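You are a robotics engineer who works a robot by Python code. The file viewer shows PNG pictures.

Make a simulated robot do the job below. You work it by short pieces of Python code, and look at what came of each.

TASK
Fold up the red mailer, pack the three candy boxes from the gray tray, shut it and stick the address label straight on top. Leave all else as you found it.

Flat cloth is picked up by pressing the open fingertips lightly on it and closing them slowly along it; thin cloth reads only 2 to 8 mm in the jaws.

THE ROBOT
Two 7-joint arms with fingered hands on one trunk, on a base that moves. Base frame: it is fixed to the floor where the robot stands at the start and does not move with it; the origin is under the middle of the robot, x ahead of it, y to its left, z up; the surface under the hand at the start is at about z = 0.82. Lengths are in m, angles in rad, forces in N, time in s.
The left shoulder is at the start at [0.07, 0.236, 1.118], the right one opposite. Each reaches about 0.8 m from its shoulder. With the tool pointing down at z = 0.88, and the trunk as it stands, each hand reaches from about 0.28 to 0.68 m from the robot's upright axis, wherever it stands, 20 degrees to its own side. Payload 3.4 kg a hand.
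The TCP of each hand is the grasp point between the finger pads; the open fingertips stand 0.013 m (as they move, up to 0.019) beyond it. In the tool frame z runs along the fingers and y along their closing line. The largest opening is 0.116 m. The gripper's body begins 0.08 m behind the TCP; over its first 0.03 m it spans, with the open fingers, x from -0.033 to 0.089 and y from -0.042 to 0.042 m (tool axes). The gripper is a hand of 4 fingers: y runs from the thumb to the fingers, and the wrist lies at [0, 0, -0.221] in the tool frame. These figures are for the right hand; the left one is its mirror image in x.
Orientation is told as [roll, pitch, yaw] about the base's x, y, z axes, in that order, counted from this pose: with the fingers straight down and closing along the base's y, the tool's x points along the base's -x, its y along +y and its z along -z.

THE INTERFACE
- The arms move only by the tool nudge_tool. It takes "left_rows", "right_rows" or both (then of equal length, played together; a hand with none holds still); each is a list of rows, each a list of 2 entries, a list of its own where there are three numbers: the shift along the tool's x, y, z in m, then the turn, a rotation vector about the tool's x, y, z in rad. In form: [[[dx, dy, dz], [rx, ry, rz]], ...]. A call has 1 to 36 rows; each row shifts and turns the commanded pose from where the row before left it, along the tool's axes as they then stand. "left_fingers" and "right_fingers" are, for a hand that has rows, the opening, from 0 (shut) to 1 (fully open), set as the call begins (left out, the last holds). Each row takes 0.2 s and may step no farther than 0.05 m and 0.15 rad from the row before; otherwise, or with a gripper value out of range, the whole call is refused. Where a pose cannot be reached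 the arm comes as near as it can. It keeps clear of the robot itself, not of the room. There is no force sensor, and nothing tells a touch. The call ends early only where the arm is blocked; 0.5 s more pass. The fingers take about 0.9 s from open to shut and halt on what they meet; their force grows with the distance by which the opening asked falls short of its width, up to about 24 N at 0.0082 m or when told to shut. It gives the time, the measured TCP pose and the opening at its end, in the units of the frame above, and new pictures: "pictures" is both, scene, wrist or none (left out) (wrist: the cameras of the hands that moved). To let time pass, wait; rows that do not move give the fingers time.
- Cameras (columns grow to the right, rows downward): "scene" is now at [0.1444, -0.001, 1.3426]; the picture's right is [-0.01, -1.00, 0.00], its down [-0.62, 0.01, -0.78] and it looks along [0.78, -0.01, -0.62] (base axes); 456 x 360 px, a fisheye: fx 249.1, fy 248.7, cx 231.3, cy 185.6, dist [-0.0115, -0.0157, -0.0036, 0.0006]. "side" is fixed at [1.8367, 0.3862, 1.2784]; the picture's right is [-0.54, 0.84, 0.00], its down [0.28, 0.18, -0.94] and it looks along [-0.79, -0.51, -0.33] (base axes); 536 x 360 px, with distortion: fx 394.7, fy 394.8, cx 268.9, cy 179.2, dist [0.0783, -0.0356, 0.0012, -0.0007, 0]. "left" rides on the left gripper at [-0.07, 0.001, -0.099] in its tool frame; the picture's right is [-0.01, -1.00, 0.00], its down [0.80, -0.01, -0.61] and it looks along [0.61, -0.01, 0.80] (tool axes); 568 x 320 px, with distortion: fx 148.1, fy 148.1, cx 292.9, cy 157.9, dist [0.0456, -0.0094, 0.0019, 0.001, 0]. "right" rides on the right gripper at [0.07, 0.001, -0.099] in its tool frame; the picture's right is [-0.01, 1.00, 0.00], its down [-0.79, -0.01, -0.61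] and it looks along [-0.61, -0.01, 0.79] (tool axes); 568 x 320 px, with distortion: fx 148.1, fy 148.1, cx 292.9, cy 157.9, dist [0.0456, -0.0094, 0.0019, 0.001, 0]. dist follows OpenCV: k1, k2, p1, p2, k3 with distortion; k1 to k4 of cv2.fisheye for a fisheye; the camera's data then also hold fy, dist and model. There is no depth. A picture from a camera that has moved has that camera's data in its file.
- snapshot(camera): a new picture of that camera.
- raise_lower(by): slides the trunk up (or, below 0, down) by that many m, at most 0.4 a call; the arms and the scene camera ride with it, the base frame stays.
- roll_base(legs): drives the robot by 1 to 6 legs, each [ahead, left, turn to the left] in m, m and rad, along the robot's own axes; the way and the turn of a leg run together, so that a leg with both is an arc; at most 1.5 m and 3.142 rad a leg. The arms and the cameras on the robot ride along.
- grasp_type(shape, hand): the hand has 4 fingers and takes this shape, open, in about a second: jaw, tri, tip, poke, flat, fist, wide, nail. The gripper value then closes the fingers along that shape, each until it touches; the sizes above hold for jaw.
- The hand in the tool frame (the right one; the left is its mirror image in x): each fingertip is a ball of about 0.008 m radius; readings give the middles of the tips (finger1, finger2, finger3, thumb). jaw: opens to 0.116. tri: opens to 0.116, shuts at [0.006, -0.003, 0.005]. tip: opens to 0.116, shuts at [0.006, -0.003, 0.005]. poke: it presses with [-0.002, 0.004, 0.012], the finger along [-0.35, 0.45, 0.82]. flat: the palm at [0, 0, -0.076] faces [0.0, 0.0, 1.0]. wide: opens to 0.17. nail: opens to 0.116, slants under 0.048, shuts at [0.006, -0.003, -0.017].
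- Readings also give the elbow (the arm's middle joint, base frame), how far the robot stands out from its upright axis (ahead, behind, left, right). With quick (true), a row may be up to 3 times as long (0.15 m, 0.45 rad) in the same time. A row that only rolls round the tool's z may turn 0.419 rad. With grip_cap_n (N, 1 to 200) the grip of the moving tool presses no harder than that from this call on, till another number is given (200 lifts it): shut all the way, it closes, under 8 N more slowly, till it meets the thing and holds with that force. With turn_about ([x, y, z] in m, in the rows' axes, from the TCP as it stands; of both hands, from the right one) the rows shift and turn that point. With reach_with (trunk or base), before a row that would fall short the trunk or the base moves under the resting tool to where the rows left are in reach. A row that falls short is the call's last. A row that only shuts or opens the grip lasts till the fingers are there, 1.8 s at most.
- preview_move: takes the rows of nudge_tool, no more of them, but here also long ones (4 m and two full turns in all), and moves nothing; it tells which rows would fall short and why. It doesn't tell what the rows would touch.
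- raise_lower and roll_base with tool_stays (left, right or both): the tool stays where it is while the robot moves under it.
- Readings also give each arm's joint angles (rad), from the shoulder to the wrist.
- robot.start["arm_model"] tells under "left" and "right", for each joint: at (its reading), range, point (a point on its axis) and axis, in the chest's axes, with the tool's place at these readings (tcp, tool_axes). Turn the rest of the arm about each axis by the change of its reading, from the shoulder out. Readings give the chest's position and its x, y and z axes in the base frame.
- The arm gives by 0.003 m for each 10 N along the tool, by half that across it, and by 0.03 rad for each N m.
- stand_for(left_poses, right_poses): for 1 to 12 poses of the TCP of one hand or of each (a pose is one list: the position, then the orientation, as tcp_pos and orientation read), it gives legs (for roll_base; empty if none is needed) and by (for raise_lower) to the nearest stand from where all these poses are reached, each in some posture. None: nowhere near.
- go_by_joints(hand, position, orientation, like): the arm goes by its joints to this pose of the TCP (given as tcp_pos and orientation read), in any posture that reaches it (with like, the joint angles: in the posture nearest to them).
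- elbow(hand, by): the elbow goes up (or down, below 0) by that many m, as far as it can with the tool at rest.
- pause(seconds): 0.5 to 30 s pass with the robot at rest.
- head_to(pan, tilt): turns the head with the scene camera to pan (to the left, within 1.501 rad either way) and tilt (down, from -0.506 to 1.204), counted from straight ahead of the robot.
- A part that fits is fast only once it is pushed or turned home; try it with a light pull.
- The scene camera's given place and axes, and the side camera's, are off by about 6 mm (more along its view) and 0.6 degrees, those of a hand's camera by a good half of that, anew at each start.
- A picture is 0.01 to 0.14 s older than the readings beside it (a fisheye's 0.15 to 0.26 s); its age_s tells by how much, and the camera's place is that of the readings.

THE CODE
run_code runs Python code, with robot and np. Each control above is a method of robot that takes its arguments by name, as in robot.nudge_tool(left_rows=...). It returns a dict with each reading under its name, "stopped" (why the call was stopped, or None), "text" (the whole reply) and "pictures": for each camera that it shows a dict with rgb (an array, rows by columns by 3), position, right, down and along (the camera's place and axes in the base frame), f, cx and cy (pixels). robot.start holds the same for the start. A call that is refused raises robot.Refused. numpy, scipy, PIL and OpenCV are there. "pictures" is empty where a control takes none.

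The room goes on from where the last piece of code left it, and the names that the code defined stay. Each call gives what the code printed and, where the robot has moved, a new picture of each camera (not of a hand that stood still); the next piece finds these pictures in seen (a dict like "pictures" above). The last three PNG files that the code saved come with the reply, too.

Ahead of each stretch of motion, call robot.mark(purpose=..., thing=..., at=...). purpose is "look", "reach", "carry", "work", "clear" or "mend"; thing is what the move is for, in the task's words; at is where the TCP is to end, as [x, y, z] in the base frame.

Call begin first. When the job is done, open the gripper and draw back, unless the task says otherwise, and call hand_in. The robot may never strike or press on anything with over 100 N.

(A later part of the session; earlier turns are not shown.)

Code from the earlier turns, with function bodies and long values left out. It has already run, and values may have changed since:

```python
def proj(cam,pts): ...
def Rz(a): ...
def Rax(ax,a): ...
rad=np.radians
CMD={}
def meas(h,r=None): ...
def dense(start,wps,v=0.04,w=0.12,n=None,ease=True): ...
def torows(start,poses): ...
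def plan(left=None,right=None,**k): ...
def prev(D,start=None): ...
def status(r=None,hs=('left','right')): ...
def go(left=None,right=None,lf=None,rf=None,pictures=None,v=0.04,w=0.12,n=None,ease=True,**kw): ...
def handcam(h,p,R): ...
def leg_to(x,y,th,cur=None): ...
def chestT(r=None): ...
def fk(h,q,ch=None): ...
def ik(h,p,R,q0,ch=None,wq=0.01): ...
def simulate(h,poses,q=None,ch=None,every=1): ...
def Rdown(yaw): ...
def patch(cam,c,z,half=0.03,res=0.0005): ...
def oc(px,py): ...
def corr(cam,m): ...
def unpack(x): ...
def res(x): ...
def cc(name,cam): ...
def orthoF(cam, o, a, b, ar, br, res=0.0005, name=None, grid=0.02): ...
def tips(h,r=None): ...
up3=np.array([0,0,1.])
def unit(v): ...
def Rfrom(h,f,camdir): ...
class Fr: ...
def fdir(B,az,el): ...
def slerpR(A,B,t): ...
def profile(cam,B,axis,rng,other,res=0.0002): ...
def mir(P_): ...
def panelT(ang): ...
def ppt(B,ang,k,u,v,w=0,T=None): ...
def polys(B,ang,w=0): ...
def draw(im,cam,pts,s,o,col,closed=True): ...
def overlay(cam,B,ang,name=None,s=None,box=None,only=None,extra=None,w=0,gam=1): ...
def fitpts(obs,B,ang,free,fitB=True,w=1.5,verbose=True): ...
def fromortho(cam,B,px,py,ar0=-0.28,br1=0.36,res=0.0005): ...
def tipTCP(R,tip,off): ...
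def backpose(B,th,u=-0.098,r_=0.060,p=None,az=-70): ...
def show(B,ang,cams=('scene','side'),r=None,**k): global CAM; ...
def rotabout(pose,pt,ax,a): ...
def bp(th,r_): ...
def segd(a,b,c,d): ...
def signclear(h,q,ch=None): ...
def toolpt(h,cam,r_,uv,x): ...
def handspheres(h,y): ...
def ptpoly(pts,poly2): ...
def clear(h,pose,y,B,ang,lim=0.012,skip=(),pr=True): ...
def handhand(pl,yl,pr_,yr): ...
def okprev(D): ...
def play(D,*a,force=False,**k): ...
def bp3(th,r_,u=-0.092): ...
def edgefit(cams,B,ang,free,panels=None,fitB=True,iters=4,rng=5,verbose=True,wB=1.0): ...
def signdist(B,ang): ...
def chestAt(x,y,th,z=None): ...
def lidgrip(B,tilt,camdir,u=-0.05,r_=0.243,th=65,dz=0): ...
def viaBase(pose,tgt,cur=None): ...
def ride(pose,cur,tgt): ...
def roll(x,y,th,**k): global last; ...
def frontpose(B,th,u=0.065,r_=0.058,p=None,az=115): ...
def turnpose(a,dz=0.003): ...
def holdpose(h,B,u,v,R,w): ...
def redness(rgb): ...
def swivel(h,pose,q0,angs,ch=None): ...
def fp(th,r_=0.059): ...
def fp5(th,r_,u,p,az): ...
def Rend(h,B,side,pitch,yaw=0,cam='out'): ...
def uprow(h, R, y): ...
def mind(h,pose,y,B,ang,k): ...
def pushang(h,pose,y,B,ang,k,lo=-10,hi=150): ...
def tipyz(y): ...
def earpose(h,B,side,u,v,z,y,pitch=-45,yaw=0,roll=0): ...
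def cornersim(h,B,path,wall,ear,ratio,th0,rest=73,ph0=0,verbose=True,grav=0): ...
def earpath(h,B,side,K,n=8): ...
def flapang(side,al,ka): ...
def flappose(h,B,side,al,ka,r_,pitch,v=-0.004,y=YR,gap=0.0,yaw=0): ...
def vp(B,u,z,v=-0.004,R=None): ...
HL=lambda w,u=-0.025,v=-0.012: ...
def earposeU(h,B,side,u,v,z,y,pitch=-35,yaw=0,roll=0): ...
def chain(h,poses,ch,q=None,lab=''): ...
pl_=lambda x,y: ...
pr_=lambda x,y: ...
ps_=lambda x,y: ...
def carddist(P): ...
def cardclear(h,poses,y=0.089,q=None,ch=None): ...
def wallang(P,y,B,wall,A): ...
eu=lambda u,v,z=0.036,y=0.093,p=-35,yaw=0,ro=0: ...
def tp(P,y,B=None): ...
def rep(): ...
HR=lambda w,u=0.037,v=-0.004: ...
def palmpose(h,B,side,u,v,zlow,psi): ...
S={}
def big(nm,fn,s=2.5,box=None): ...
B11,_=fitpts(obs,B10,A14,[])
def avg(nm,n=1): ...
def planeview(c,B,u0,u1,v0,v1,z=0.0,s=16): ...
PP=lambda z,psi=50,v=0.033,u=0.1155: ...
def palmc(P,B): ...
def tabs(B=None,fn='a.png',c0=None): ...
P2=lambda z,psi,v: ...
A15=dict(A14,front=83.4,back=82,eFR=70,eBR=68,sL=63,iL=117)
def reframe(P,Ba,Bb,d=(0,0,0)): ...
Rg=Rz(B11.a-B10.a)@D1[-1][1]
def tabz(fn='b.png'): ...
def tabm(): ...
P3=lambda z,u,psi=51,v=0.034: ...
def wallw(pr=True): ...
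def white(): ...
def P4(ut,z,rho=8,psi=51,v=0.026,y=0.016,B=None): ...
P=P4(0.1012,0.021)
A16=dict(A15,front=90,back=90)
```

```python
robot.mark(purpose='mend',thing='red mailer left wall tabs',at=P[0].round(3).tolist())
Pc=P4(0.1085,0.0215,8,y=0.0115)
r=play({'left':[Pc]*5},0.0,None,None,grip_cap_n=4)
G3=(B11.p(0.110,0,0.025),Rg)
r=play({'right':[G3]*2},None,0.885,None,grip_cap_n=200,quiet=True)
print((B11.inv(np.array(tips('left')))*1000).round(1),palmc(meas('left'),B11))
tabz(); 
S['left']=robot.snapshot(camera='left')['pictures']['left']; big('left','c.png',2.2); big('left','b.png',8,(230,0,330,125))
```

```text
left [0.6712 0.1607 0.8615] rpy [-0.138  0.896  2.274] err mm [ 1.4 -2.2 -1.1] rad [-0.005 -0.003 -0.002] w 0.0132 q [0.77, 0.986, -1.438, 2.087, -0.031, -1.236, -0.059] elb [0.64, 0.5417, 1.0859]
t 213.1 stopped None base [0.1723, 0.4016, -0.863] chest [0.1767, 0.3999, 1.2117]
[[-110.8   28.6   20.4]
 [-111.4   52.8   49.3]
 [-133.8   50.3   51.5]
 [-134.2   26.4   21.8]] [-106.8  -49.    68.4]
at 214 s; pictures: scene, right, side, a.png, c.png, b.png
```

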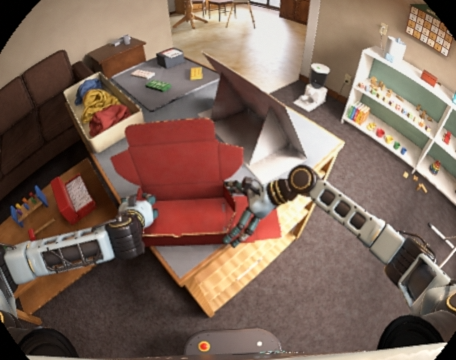

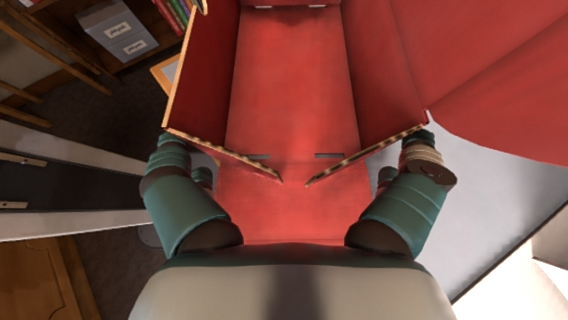

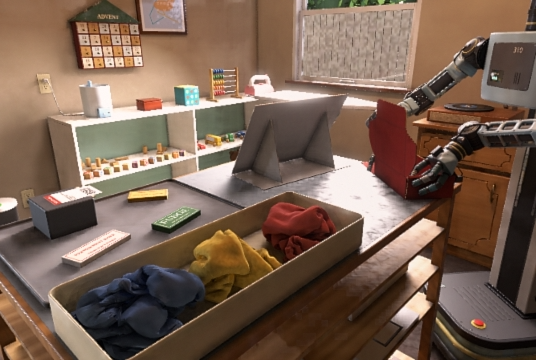

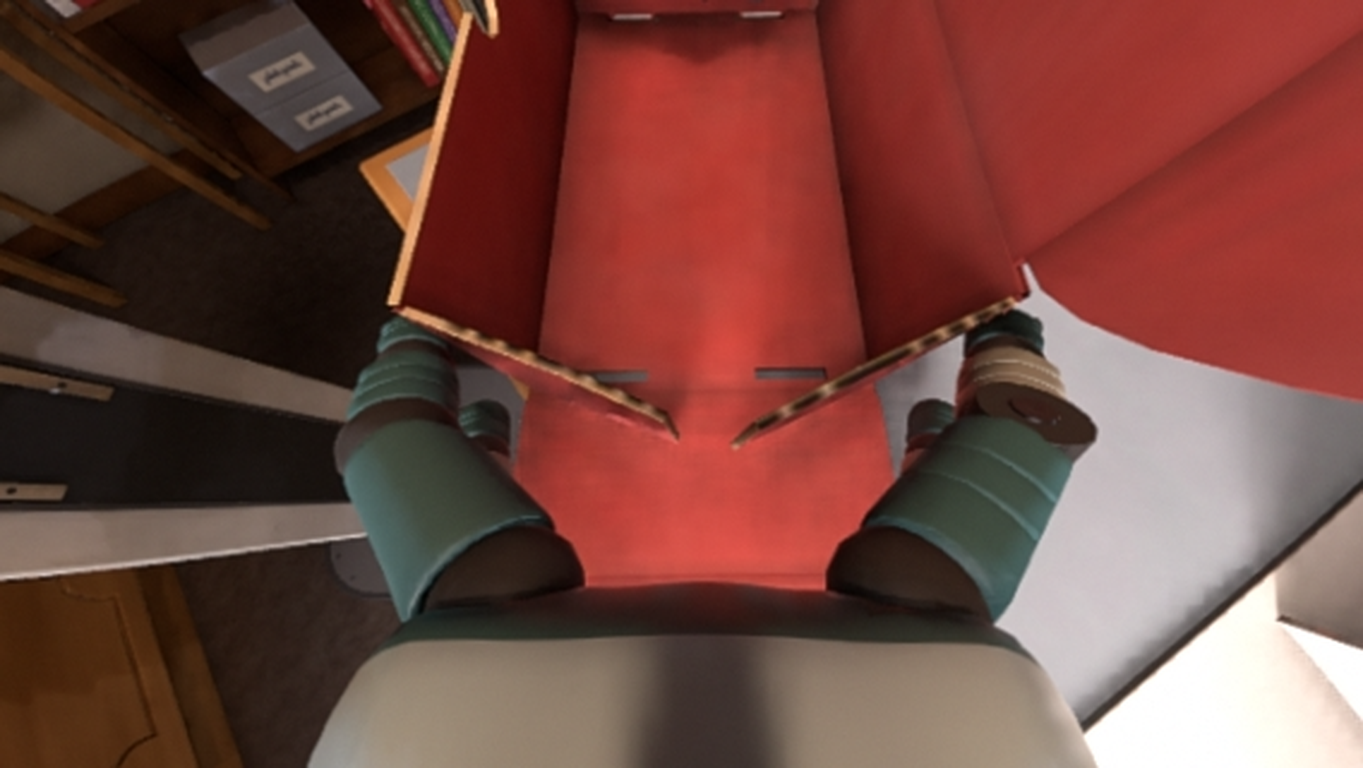

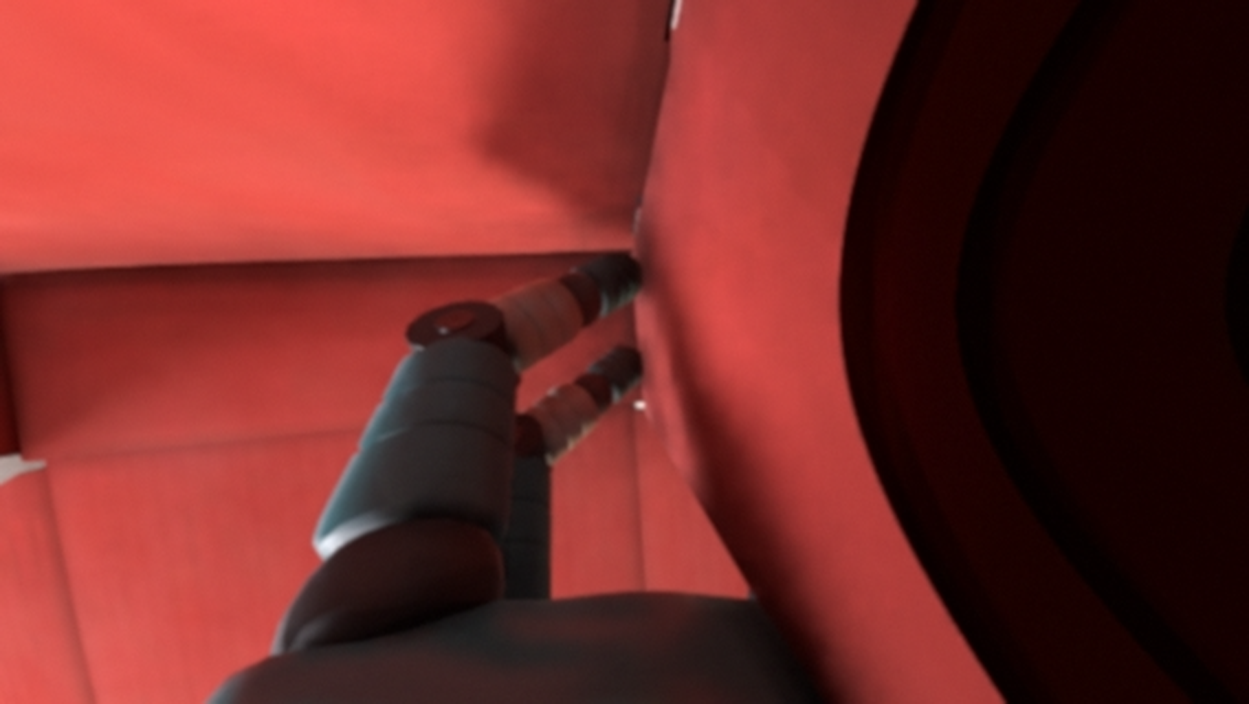

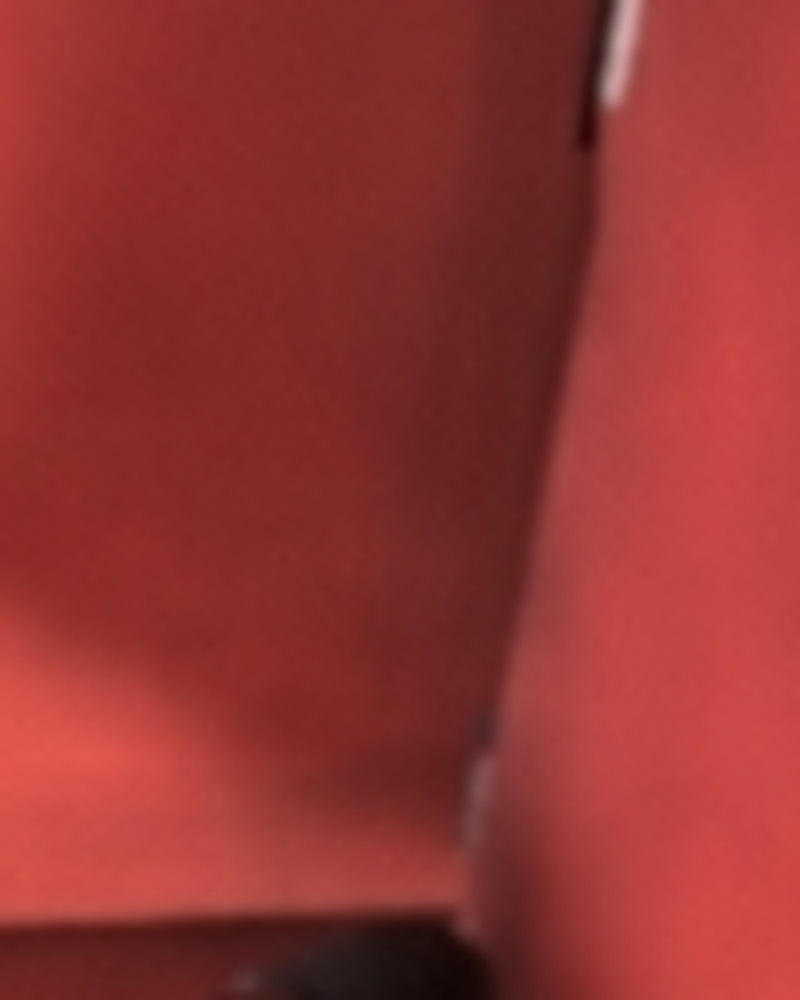

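```python
robot.mark(purpose='work',thing='red mailer left wall tabs',at=P4(0.0995,0.011,8,y=0.0115,v=0.040)[0].round(3).tolist())
Pc=P4(0.0995,0.0215,8,y=0.0115,v=0.040); G4=(B11.p(0.114,0.014,0.025),Rg)
r=play(plan(left=[Pc],right=[G4],n=3),None,None,None,quiet=True)
S['left']=robot.snapshot(camera='left')['pictures']['left']; big('left','a.png',8,(250,0,350,60))
r=play({'left':[P4(0.0995,z,8,y=0.0115,v=0.040,psi=ps) for z,ps in ((0.017,51),(0.013,52),(0.011,53),(0.011,53))]},None,None,None)
print((B11.inv(np.array(tips('left')))*1000).round(1),palmc(meas('left'),B11))
print([l for l in r['text'].split('\n') if not l.startswith(('left_','right_'))])
S['left']=robot.snapshot(camera='left')['pictures']['left']; big('left','c.png',2.2); big('left','b.png',8,(250,0,350,60))
```

```text
left [0.6715 0.1454 0.8567] rpy [-0.135  0.907  2.276] err mm [-0.1 -1.4  4.3] rad [ 0.012  0.014 -0.002] w 0.0138 q [0.77, 0.93, -1.433, 2.021, -0.04, -1.22, -0.063] elb [0.6362, 0.5285, 1.0744]
t 216.7 stopped None base [0.1723, 0.4016, -0.863] chest [0.1737, 0.4013, 1.2112]
[[-101.7   40.3   15.8]
 [-103.2   64.7   45.5]
 [-124.1   63.    46.8]
 [-126.4   39.5   17.9]] [-97.7 -37.5  62.7]
['time_s: 216.7', "left joints allow a turn about the tool's z of: [3.665, -4.363]", 'trunk travel left (down, up): [-0.714, 0.226]', 'robot x, y, heading: [0.1723, 0.4016, -0.863]', 'stands out: [0.577, 0.263, 0.504, 0.431]', 'chest position: [0.1737, 0.4013, 1.2112]', 'chest axes: [[0.6468, -0.7627, -0.0007], [0.7627, 0.6468, 0.0], [0.0004, -0.0005, 1.0]]', 'head pan, tilt: [-0.051, 0.918]']
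at 217 s; pictures: scene, right, left, side, a.png, c.png, b.png
```

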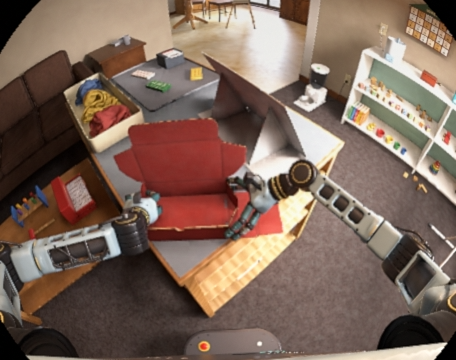

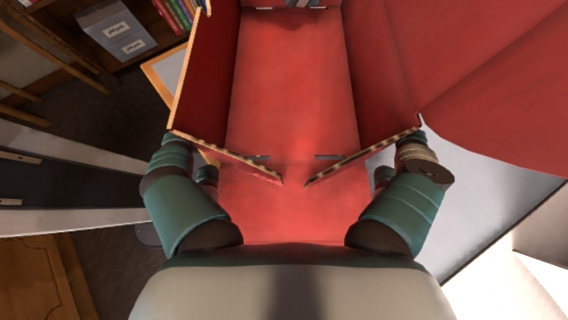

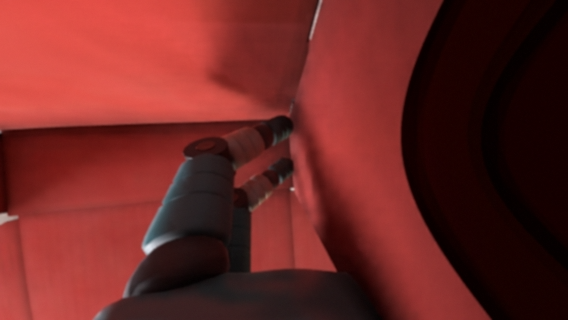

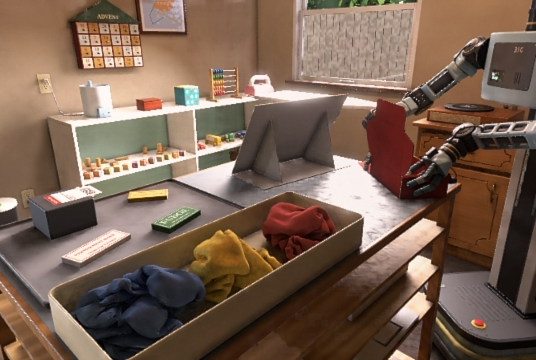

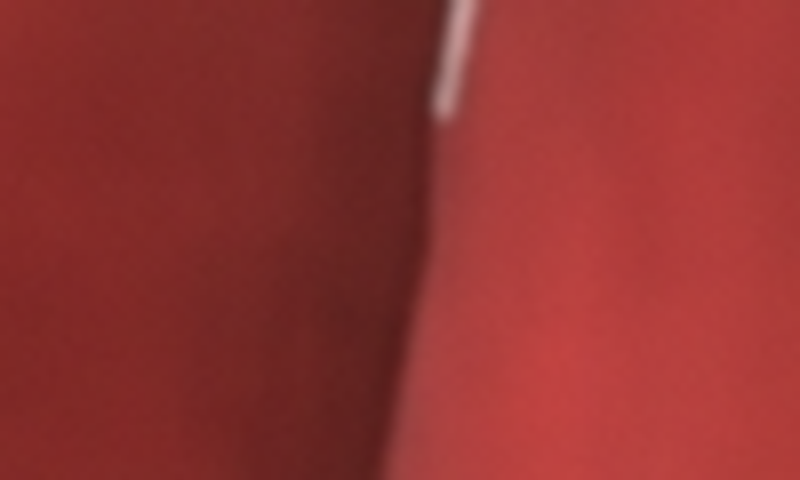

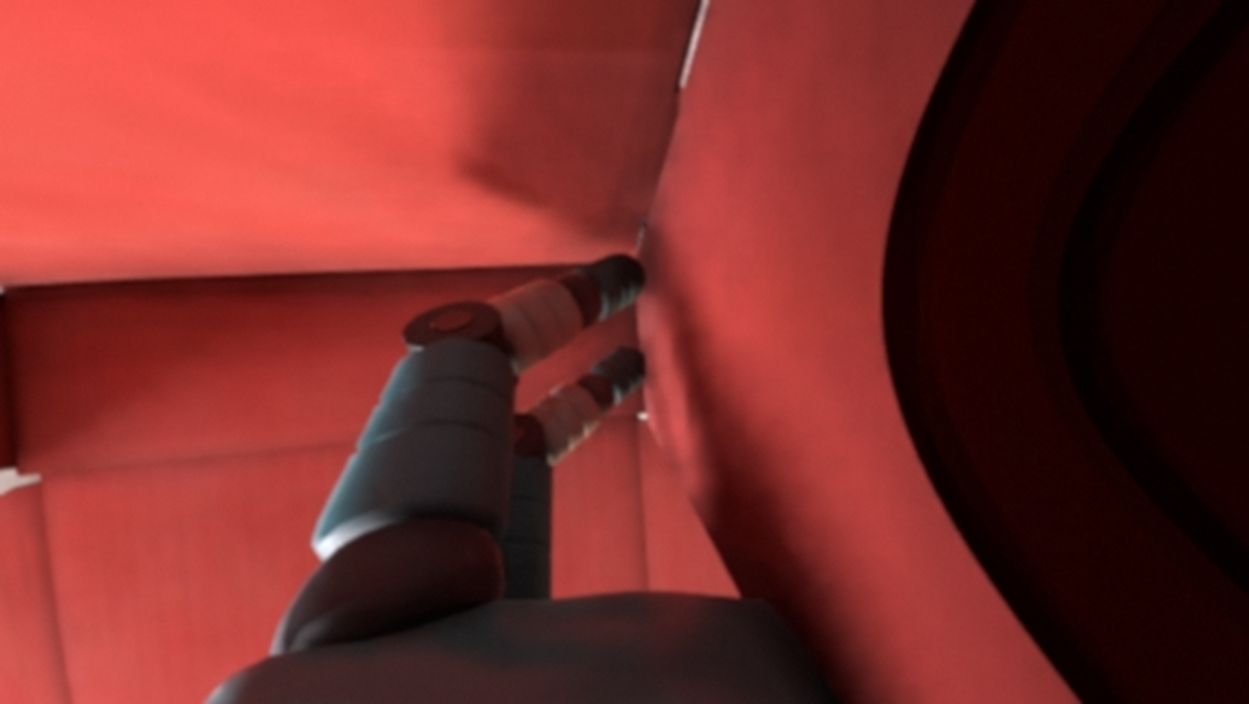

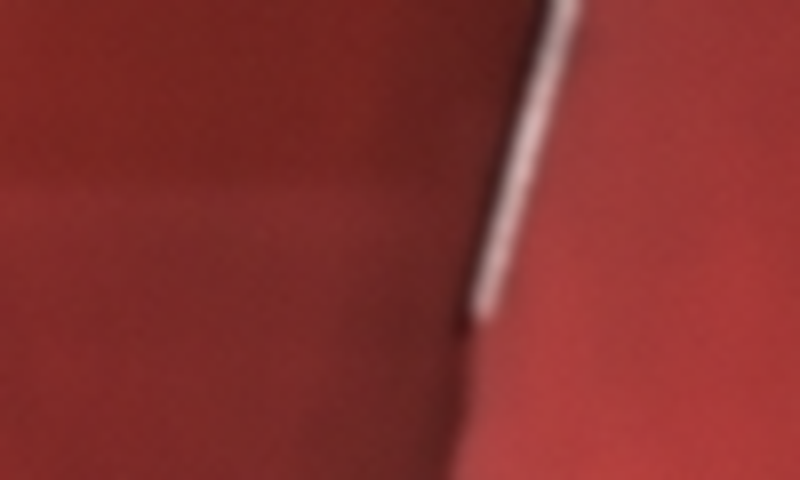

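```python
r=play({'left':[P4(0.1005,0.010,8,y=0.0115,v=0.040,psi=53)]*4},0.0,None,None,grip_cap_n=12)
print((B11.inv(np.array(tips('left')))*1000).round(1),palmc(meas('left'),B11))
print([l for l in r['text'].split('\n') if not l.startswith(('left_','right_'))])
S['left']=robot.snapshot(camera='left')['pictures']['left']; big('left','c.png',2.2); big('left','b.png',8,(250,0,350,60))
```

```text
left [0.6716 0.1458 0.8562] rpy [-0.137  0.905  2.277] err mm [-0.7 -1.7  4.8] rad [0.014 0.014 0.   ] w 0.0128 q [0.771, 0.93, -1.431, 2.019, -0.035, -1.22, -0.066] elb [0.6362, 0.5285, 1.0744]
t 217.6 stopped None base [0.1723, 0.4016, -0.863] chest [0.1733, 0.4013, 1.2111]
[[-104.    39.5   16. ]
 [-104.    63.2   45.2]
 [-123.6   62.7   46.6]
 [-124.    38.1   17.9]] [-97.8 -37.7  62.3]
['time_s: 217.6', "left joints allow a turn about the tool's z of: [3.665, -4.363]", 'trunk travel left (down, up): [-0.714, 0.226]', 'robot x, y, heading: [0.1723, 0.4016, -0.863]', 'stands out: [0.577, 0.263, 0.503, 0.431]', 'chest position: [0.1733, 0.4013, 1.2111]', 'chest axes: [[0.6466, -0.7628, -0.0005], [0.7628, 0.6466, 0.0003], [0.0001, -0.0005, 1.0]]', 'head pan, tilt: [-0.051, 0.918]']
at 218 s; pictures: scene, side, c.png, b.png
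```

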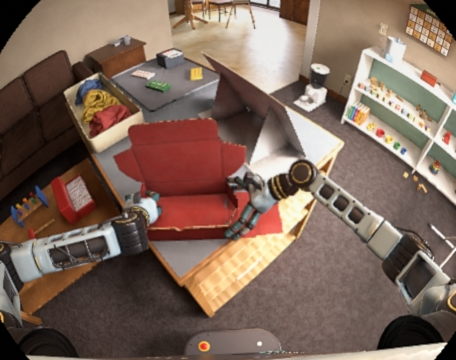

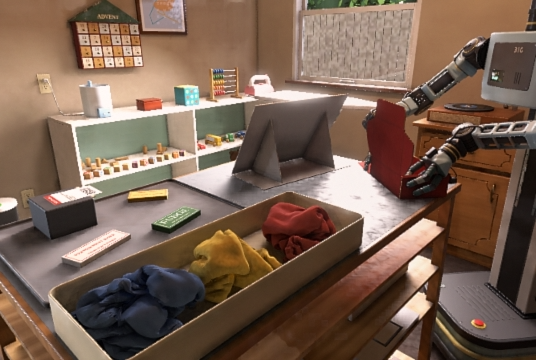

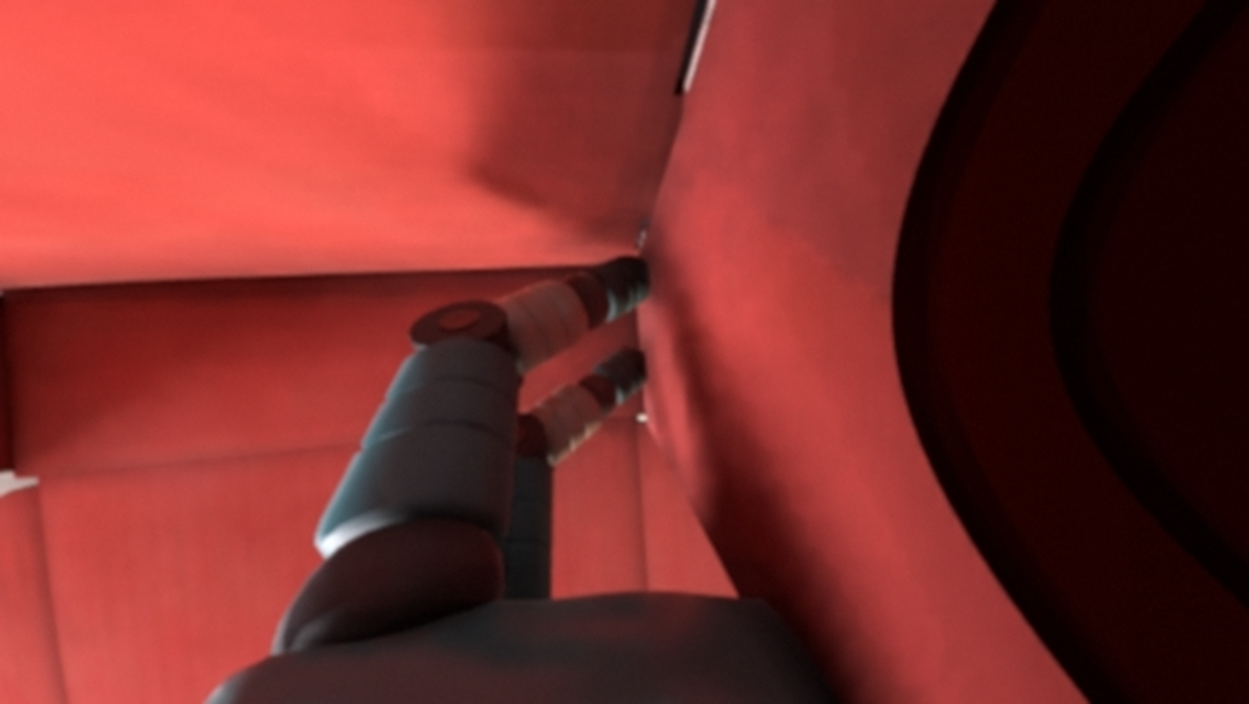

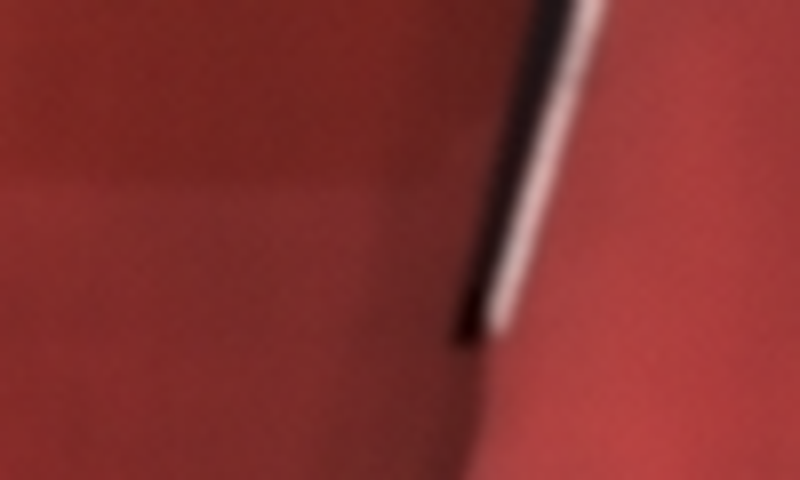

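```python
S['right']=robot.snapshot(camera='right')['pictures']['right']; cR2=cc('right',S['right']); big('right','a.png',5,(150,0,440,200))
cL=cc('left',S['left'])
B12=Fr(B11.p(0,0.014,0)[:2],B11.a,B11.c[2])
for q in [(112.5,23),(112.5,53),(112.5,-23),(-111,-26.5),(-111,-49.5),(-111,26.5),(-111,49.5)]: print(q,proj(cR2,ppt(B12,A16,'floor',q[0],q[1],1.5)).round(1))
print(proj(cL,ppt(B12,A16,'floor',-110.5,-23,1.5)), B12.inv(np.array(cL['position']))*1000)
```

```text
(112.5, 23) [315.2 157.6]
(112.5, 53) [344.8 157.5]
(112.5, -23) [270.1 157.8]
(-111, -26.5) [274.    9.9]
(-111, -49.5) [257.9   9.8]
(-111, 26.5) [310.9   9.6]
(-111, 49.5) [326.9   9.4]
[306.29618735  52.51348851] [-95.65754106 -79.00894662  39.88161543]
at 218 s; pictures: a.png
```

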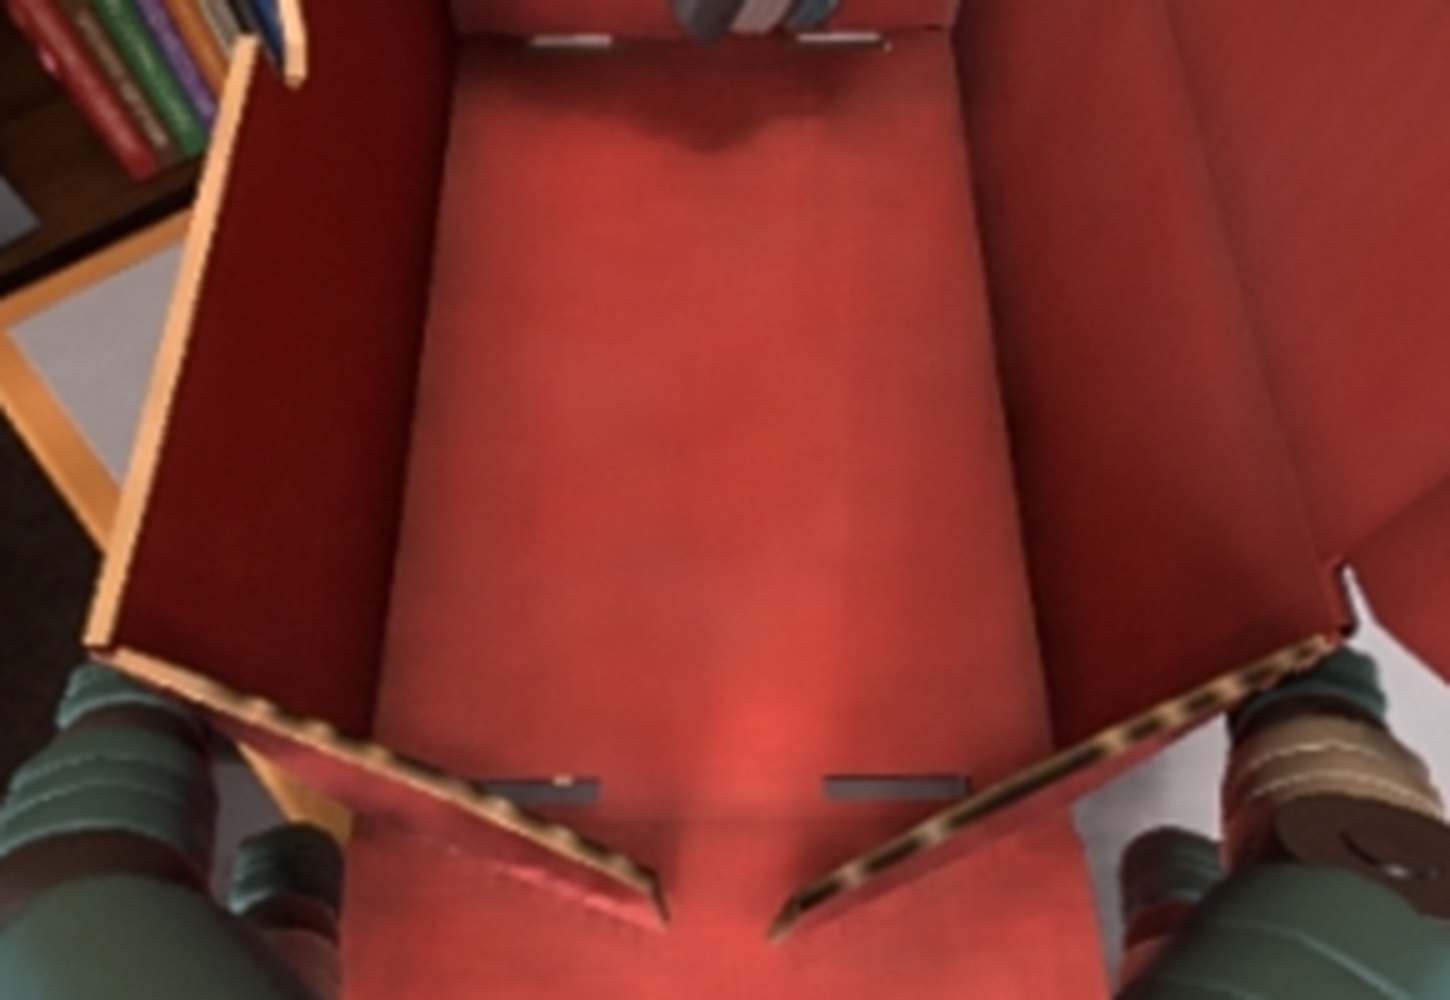

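```python
def P5(h,B,side,uc,v,z,rho,psi):
    """low pair's middle at (side*uc,v,z); rho>0: wrist leans outward"""
    R0=Rax(B.u,rad(psi))@Rfrom(h,-up3,-B.v)
    R=Rax(R0[:,0],rad(rho))@R0
    if (-R[:,2])@B.u*side*np.sign(rho+1e-9)<0: R=Rax(R0[:,0],-rad(rho))@R0
    cs=1 if h=='right' else -1
    return (B.p(side*uc,v,z)-R@np.array([cs*0.019,0,0.003]),R)
def topgap(h,P,B,side,y=0.011):
    """vertical gaps (mm) of links and palm over the inner crease and the outer wall's top"""
    b=np.array([0.028,-0.087]); t=np.array([y,0.003]); d=np.linalg.norm(t-b); e=(t-b)/d; a=(0.052**2-0.05**2+d*d)/(2*d); k=b+e*a+np.array([e[1],-e[0]])*np.sqrt(0.052**2-a*a)
    out={}
    for nm,(uu,zz) in (('in',(112.6,70.0)),('out',(119.1,66.0))):
        best=(99,None)
        for x in (0.019,-0.019):
            for sy in (1,-1):
                for tag,p0,p1,r0,r1 in (('prox',b,k,0.011,0.011),('dist',k,t,0.0105,0.008)):
                    for s in np.linspace(0,1,30):
                        p=p0+(p1-p0)*s; c=B.inv(P[0]+P[1]@np.array([x,sy*p[0],p[1]]))*1000; rr=(r0+(r1-r0)*s)*1000+1.5
                        du=abs(side*c[0]-uu)
                        if du<rr and c[2]>zz-5:
                            g=c[2]-np.sqrt(rr*rr-du*du)-zz
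                            if g<best[0]: best=(round(g,1),tag,round(c[1]),round(side*c[0]-uu,1))
        out[nm]=best
    cs=1 if h=='right' else -1
    E=np.array([B.inv(P[0]+P[1]@np.array([cs*0.030,yy,-0.087]))*1000 for yy in np.linspace(-0.04,0.04,81)]); i=np.argmin(abs(side*E[:,0]-119.1))
    out['palm']=(round(E[i,2]-66.9,1),round(E[i,1]),i-40)
    return out
for rho in (14,18,22,26,30):
    for psi in (36,42,48,54):
        P=P5('left',B12,-1,0.1157,0.028,0.0165,rho,psi)
        print(rho,psi,topgap('left',P,B12,-1))
```

```text
14 36 {'in': (np.float64(3.8), 'prox', -19, np.float64(-10.1)), 'out': (np.float64(17.3), 'prox', -25, np.float64(-10.5)), 'palm': (np.float64(17.5), -35, np.int64(19))}
14 42 {'in': (np.float64(-1.5), 'prox', -26, np.float64(-10.1)), 'out': (np.float64(11.3), 'prox', -34, np.float64(-9.7)), 'palm': (np.float64(10.6), -42, np.int64(19))}
14 48 {'in': (np.float64(-7.4), 'prox', -33, np.float64(-9.2)), 'out': (np.float64(4.5), 'prox', -41, np.float64(-9.7)), 'palm': (np.float64(2.9), -48, np.int64(19))}
14 54 {'in': (np.float64(-13.9), 'prox', -39, np.float64(-8.4)), 'out': (np.float64(-3.1), 'prox', -48, np.float64(-8.8)), 'palm': (np.float64(-5.3), -53, np.int64(19))}
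18 36 {'in': (np.float64(-2.6), 'prox', -15, np.float64(-9.3)), 'out': (np.float64(9.5), 'prox', -20, np.float64(-10.0)), 'palm': (np.float64(18.9), -36, np.int64(26))}
18 42 {'in': (np.float64(-7.4), 'prox', -21, np.float64(-9.3)), 'out': (np.float64(4.1), 'prox', -27, np.float64(-10.0)), 'palm': (np.float64(11.8), -43, np.int64(26))}
18 48 {'in': (np.float64(-12.9), 'prox', -26, np.float64(-9.3)), 'out': (np.float64(-2.1), 'prox', -34, np.float64(-9.0)), 'palm': (np.float64(4.1), -49, np.int64(26))}
18 54 {'in': (np.float64(-16.5), 'prox', -40, np.float64(-2.5)), 'out': (np.float64(-9.0), 'prox', -41, np.float64(-8.1)), 'palm': (np.float64(-4.3), -54, np.int64(26))}
22 36 {'in': (np.float64(-7.6), 'prox', -11, np.float64(-9.6)), 'out': (np.float64(3.4), 'prox', -16, np.float64(-9.6)), 'palm': (np.float64(20.6), -37, np.int64(33))}
22 42 {'in': (np.float64(-12.0), 'prox', -18, np.float64(-8.5)), 'out': (np.float64(-1.6), 'prox', -23, np.float64(-8.6)), 'palm': (np.float64(13.4), -44, np.int64(33))}
22 48 {'in': (np.float64(-15.9), 'prox', -27, np.float64(-4.2)), 'out': (np.float64(-7.3), 'prox', -29, np.float64(-8.6)), 'palm': (np.float64(5.5), -51, np.int64(33))}
22 54 {'in': (np.float64(-16.2), 'prox', -40, np.float64(3.3)), 'out': (np.float64(-13.6), 'prox', -35, np.float64(-7.5)), 'palm': (np.float64(-3.0), -56, np.int64(33))}
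26 36 {'in': (np.float64(-11.5), 'prox', -9, np.float64(-8.4)), 'out': (np.float64(-1.4), 'prox', -14, np.float64(-7.9)), 'palm': (np.float64(22.8), -39, np.int64(40))}
26 42 {'in': (np.float64(-15.3), 'prox', -16, np.float64(-6.1)), 'out': (np.float64(-6.1), 'prox', -20, np.float64(-7.9)), 'palm': (np.float64(15.4), -46, np.int64(40))}
26 48 {'in': (np.float64(-17.3), 'prox', -26, np.float64(-0.2)), 'out': (np.float64(-11.4), 'prox', -25, np.float64(-7.9)), 'palm': (np.float64(7.3), -53, np.int64(40))}
26 54 {'in': (np.float64(-12.8), 'prox', -40, np.float64(9.2)), 'out': (np.float64(-16.4), 'prox', -34, np.float64(-3.2)), 'palm': (np.float64(-1.4), -58, np.int64(40))}
30 36 {'in': (np.float64(-14.6), 'prox', -7, np.float64(-7.8)), 'out': (np.float64(-5.3), 'prox', -11, np.float64(-7.9)), 'palm': (np.float64(22.4), -38, np.int64(40))}
30 42 {'in': (np.float64(-16.5), 'prox', -17, np.float64(-1.4)), 'out': (np.float64(-9.7), 'prox', -17, np.float64(-7.9)), 'palm': (np.float64(15.0), -46, np.int64(40))}
30 48 {'in': (np.float64(-16.2), 'prox', -26, np.float64(4.9)), 'out': (np.float64(-14.7), 'prox', -22, np.float64(-6.7)), 'palm': (np.float64(7.0), -52, np.int64(40))}
30 54 {'in': (np.float64(-9.1), 'dist', 25, np.float64(-9.7)), 'out': (np.float64(-16.7), 'prox', -34, np.float64(2.2)), 'palm': (np.float64(-1.7), -58, np.int64(40))}
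at 218 s; pictures: none, as the robot has not moved
```

```python
Q=lambda z,rho,psi,uc=0.1150,v=0.0265: P5('left',B12,-1,uc,v,z,rho,psi)
print((B12.inv(CMD['left'][0]+CMD['left'][1]@np.array([-0.019,0,0.003]))*1000).round(1))
w1=[Q(0.0175,-6,48,0.1130),Q(0.018,5,38,0.1145),Q(0.018,19,30)]
D=plan(left=w1,v=0.02,w=0.11)
for P in D['left']: print(topgap('left',P,B12,-1)['in'],end=' ')
robot.mark(purpose='work',thing='red mailer left wall tabs',at=Q(0.008,19,37)[0].round(3).tolist())
r=play(D,0.0,None,'both',grip_cap_n=2.5)
print((B12.inv(np.array(tips('left')))*1000).round(1),topgap('left',meas('left'),B12,-1))
tabz(); S['left']=r['pictures']['left']; big('left','c.png',2.2)
```

```text
[-111.9   24.7   11. ]
(99, None) (99, None) (99, None) (99, None) (np.float64(14.3), 'prox', -23, np.float64(-11.1)) (np.float64(5.6), 'prox', -13, np.float64(-10.3)) (np.float64(2.4), 'prox', -9, np.float64(-9.8)) left [0.6814 0.1423 0.8538] rpy [0.323 0.529 2.269] err mm [ 0.6 -2.2  0.3] rad [ 0.001 -0.009 -0.001] w 0.0132 q [0.956, 1.117, -1.396, 1.847, 1.044, -0.679, -0.812] elb [0.6592, 0.5604, 1.129]
t 219.5 stopped None base [0.1723, 0.4016, -0.863] chest [0.1754, 0.4012, 1.2123]
[[-104.9   27.4   21. ]
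 [-103.8   59.7   39. ]
 [-126.2   64.    33.3]
 [-128.4   32.6   13.6]] {'in': (np.float64(4.0), 'prox', -8, np.float64(-10.0)), 'out': (np.float64(16.5), 'prox', -14, np.float64(-9.6)), 'palm': (np.float64(26.3), -28, np.int64(25))}
at 220 s; pictures: scene, left, side, b.png, a.png, c.png
```

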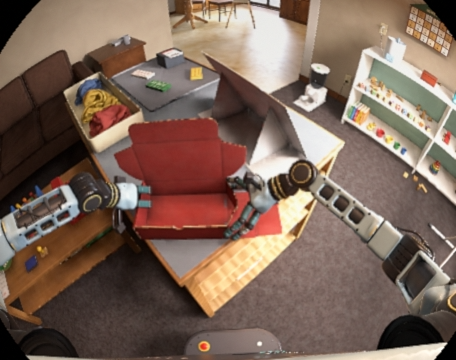

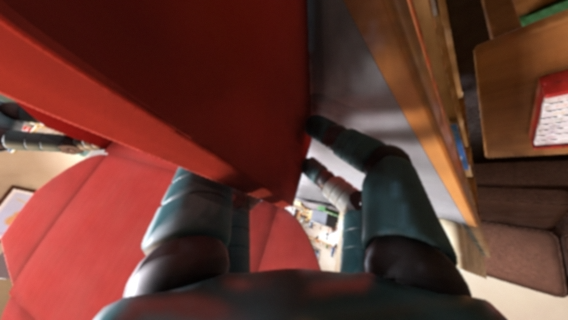

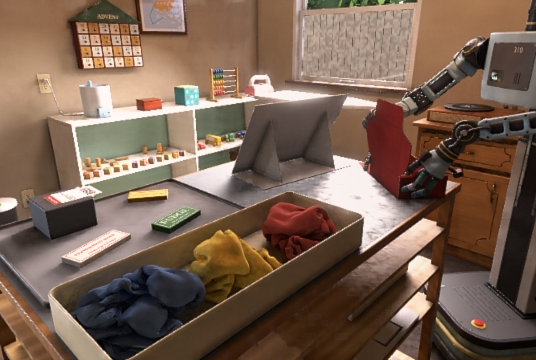

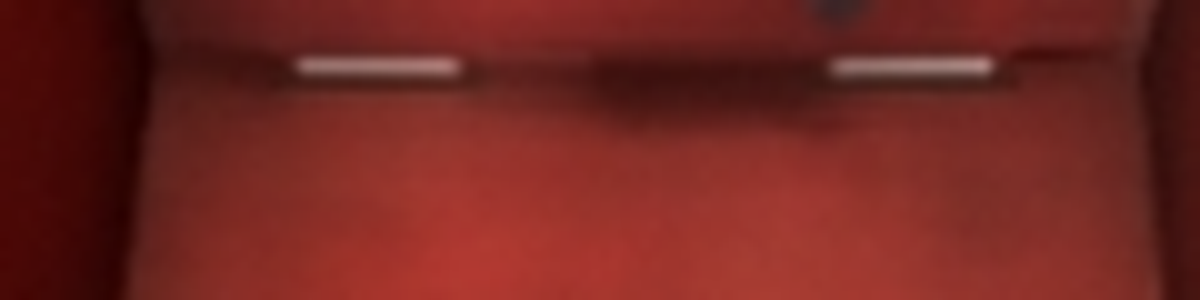

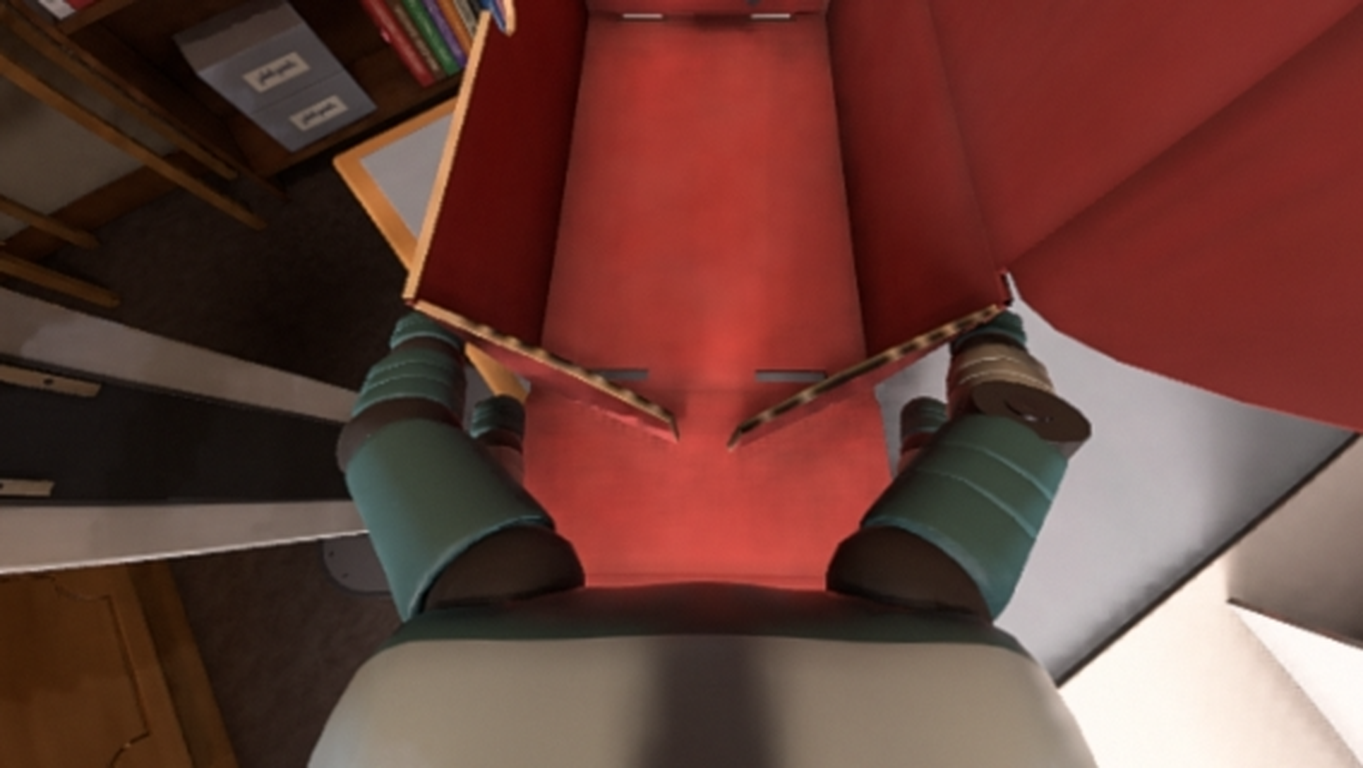

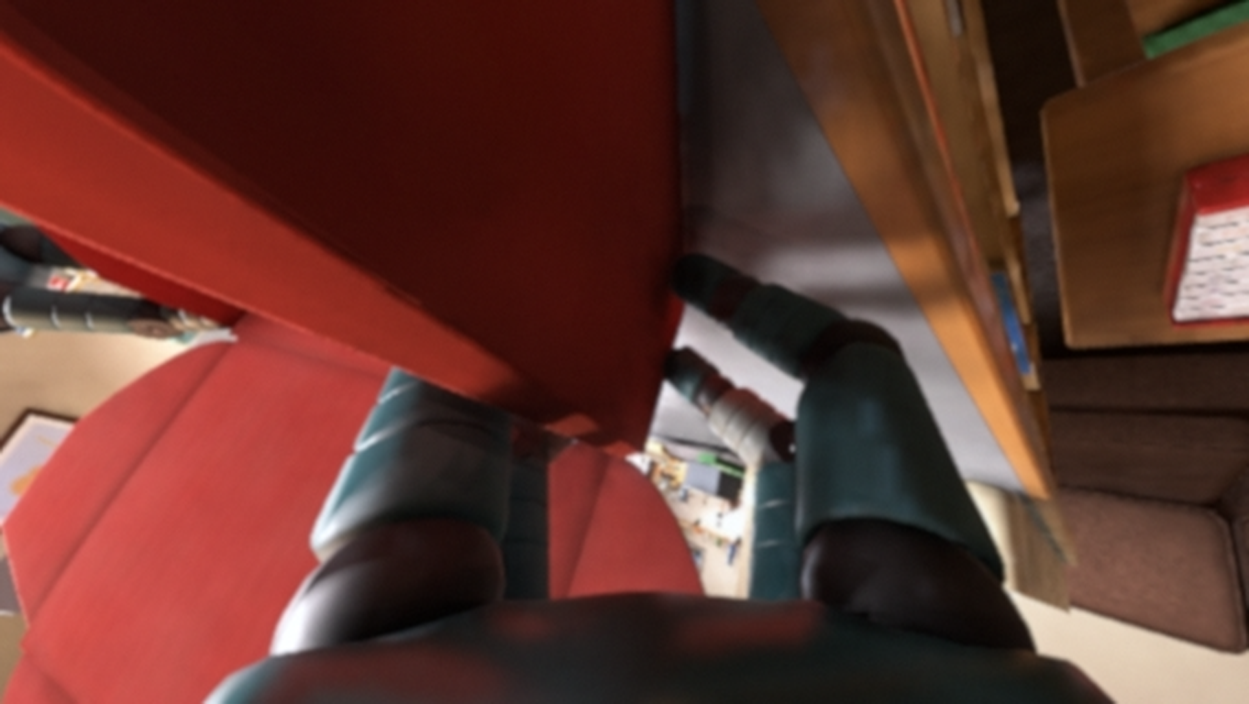

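```python
r=play({'left':[Q(0.017,19,33),Q(0.016,19,36),Q(0.015,19,39),Q(0.014,19,42),Q(0.014,19,42)]},0.0,None,'both',grip_cap_n=4)
print((B12.inv(np.array(tips('left')))*1000).round(1),topgap('left',meas('left'),B12,-1))
print([l for l in r['text'].split('\n') if not l.startswith(('left_','right_'))])
tabz(); S['left']=r['pictures']['left']; big('left','c.png',2.2)
```

```text
left [0.6803 0.144  0.8522] rpy [0.325 0.723 2.277] err mm [ 1.4 -2.6 -0.1] rad [0.011 0.003 0.007] w 0.012 q [0.806, 1.166, -1.346, 1.932, 0.621, -0.534, -0.543] elb [0.6487, 0.5789, 1.118]
t 221.1 stopped None base [0.1723, 0.4016, -0.863] chest [0.1751, 0.4008, 1.2123]
[[-106.4   27.1   15.7]
 [-106.2   57.1   39. ]
 [-127.2   62.6   33.7]
 [-128.6   33.9   10.2]] {'in': (np.float64(-8.5), 'prox', -20, np.float64(-9.1)), 'out': (np.float64(2.8), 'prox', -26, np.float64(-9.6)), 'palm': (np.float64(9.8), -41, np.int64(25))}
['time_s: 221.1', "left joints allow a turn about the tool's z of: [3.491, -4.887]", 'trunk travel left (down, up): [-0.714, 0.226]', 'robot x, y, heading: [0.1723, 0.4016, -0.863]', 'stands out: [0.577, 0.263, 0.545, 0.432]', 'chest position: [0.1751, 0.4008, 1.2123]', 'chest axes: [[0.6466, -0.7628, -0.0023], [0.7628, 0.6466, 0.0], [0.0014, -0.0018, 1.0]]', 'head pan, tilt: [-0.051, 0.918]']
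at 221 s; pictures: scene, left, side, b.png, a.png, c.png
```

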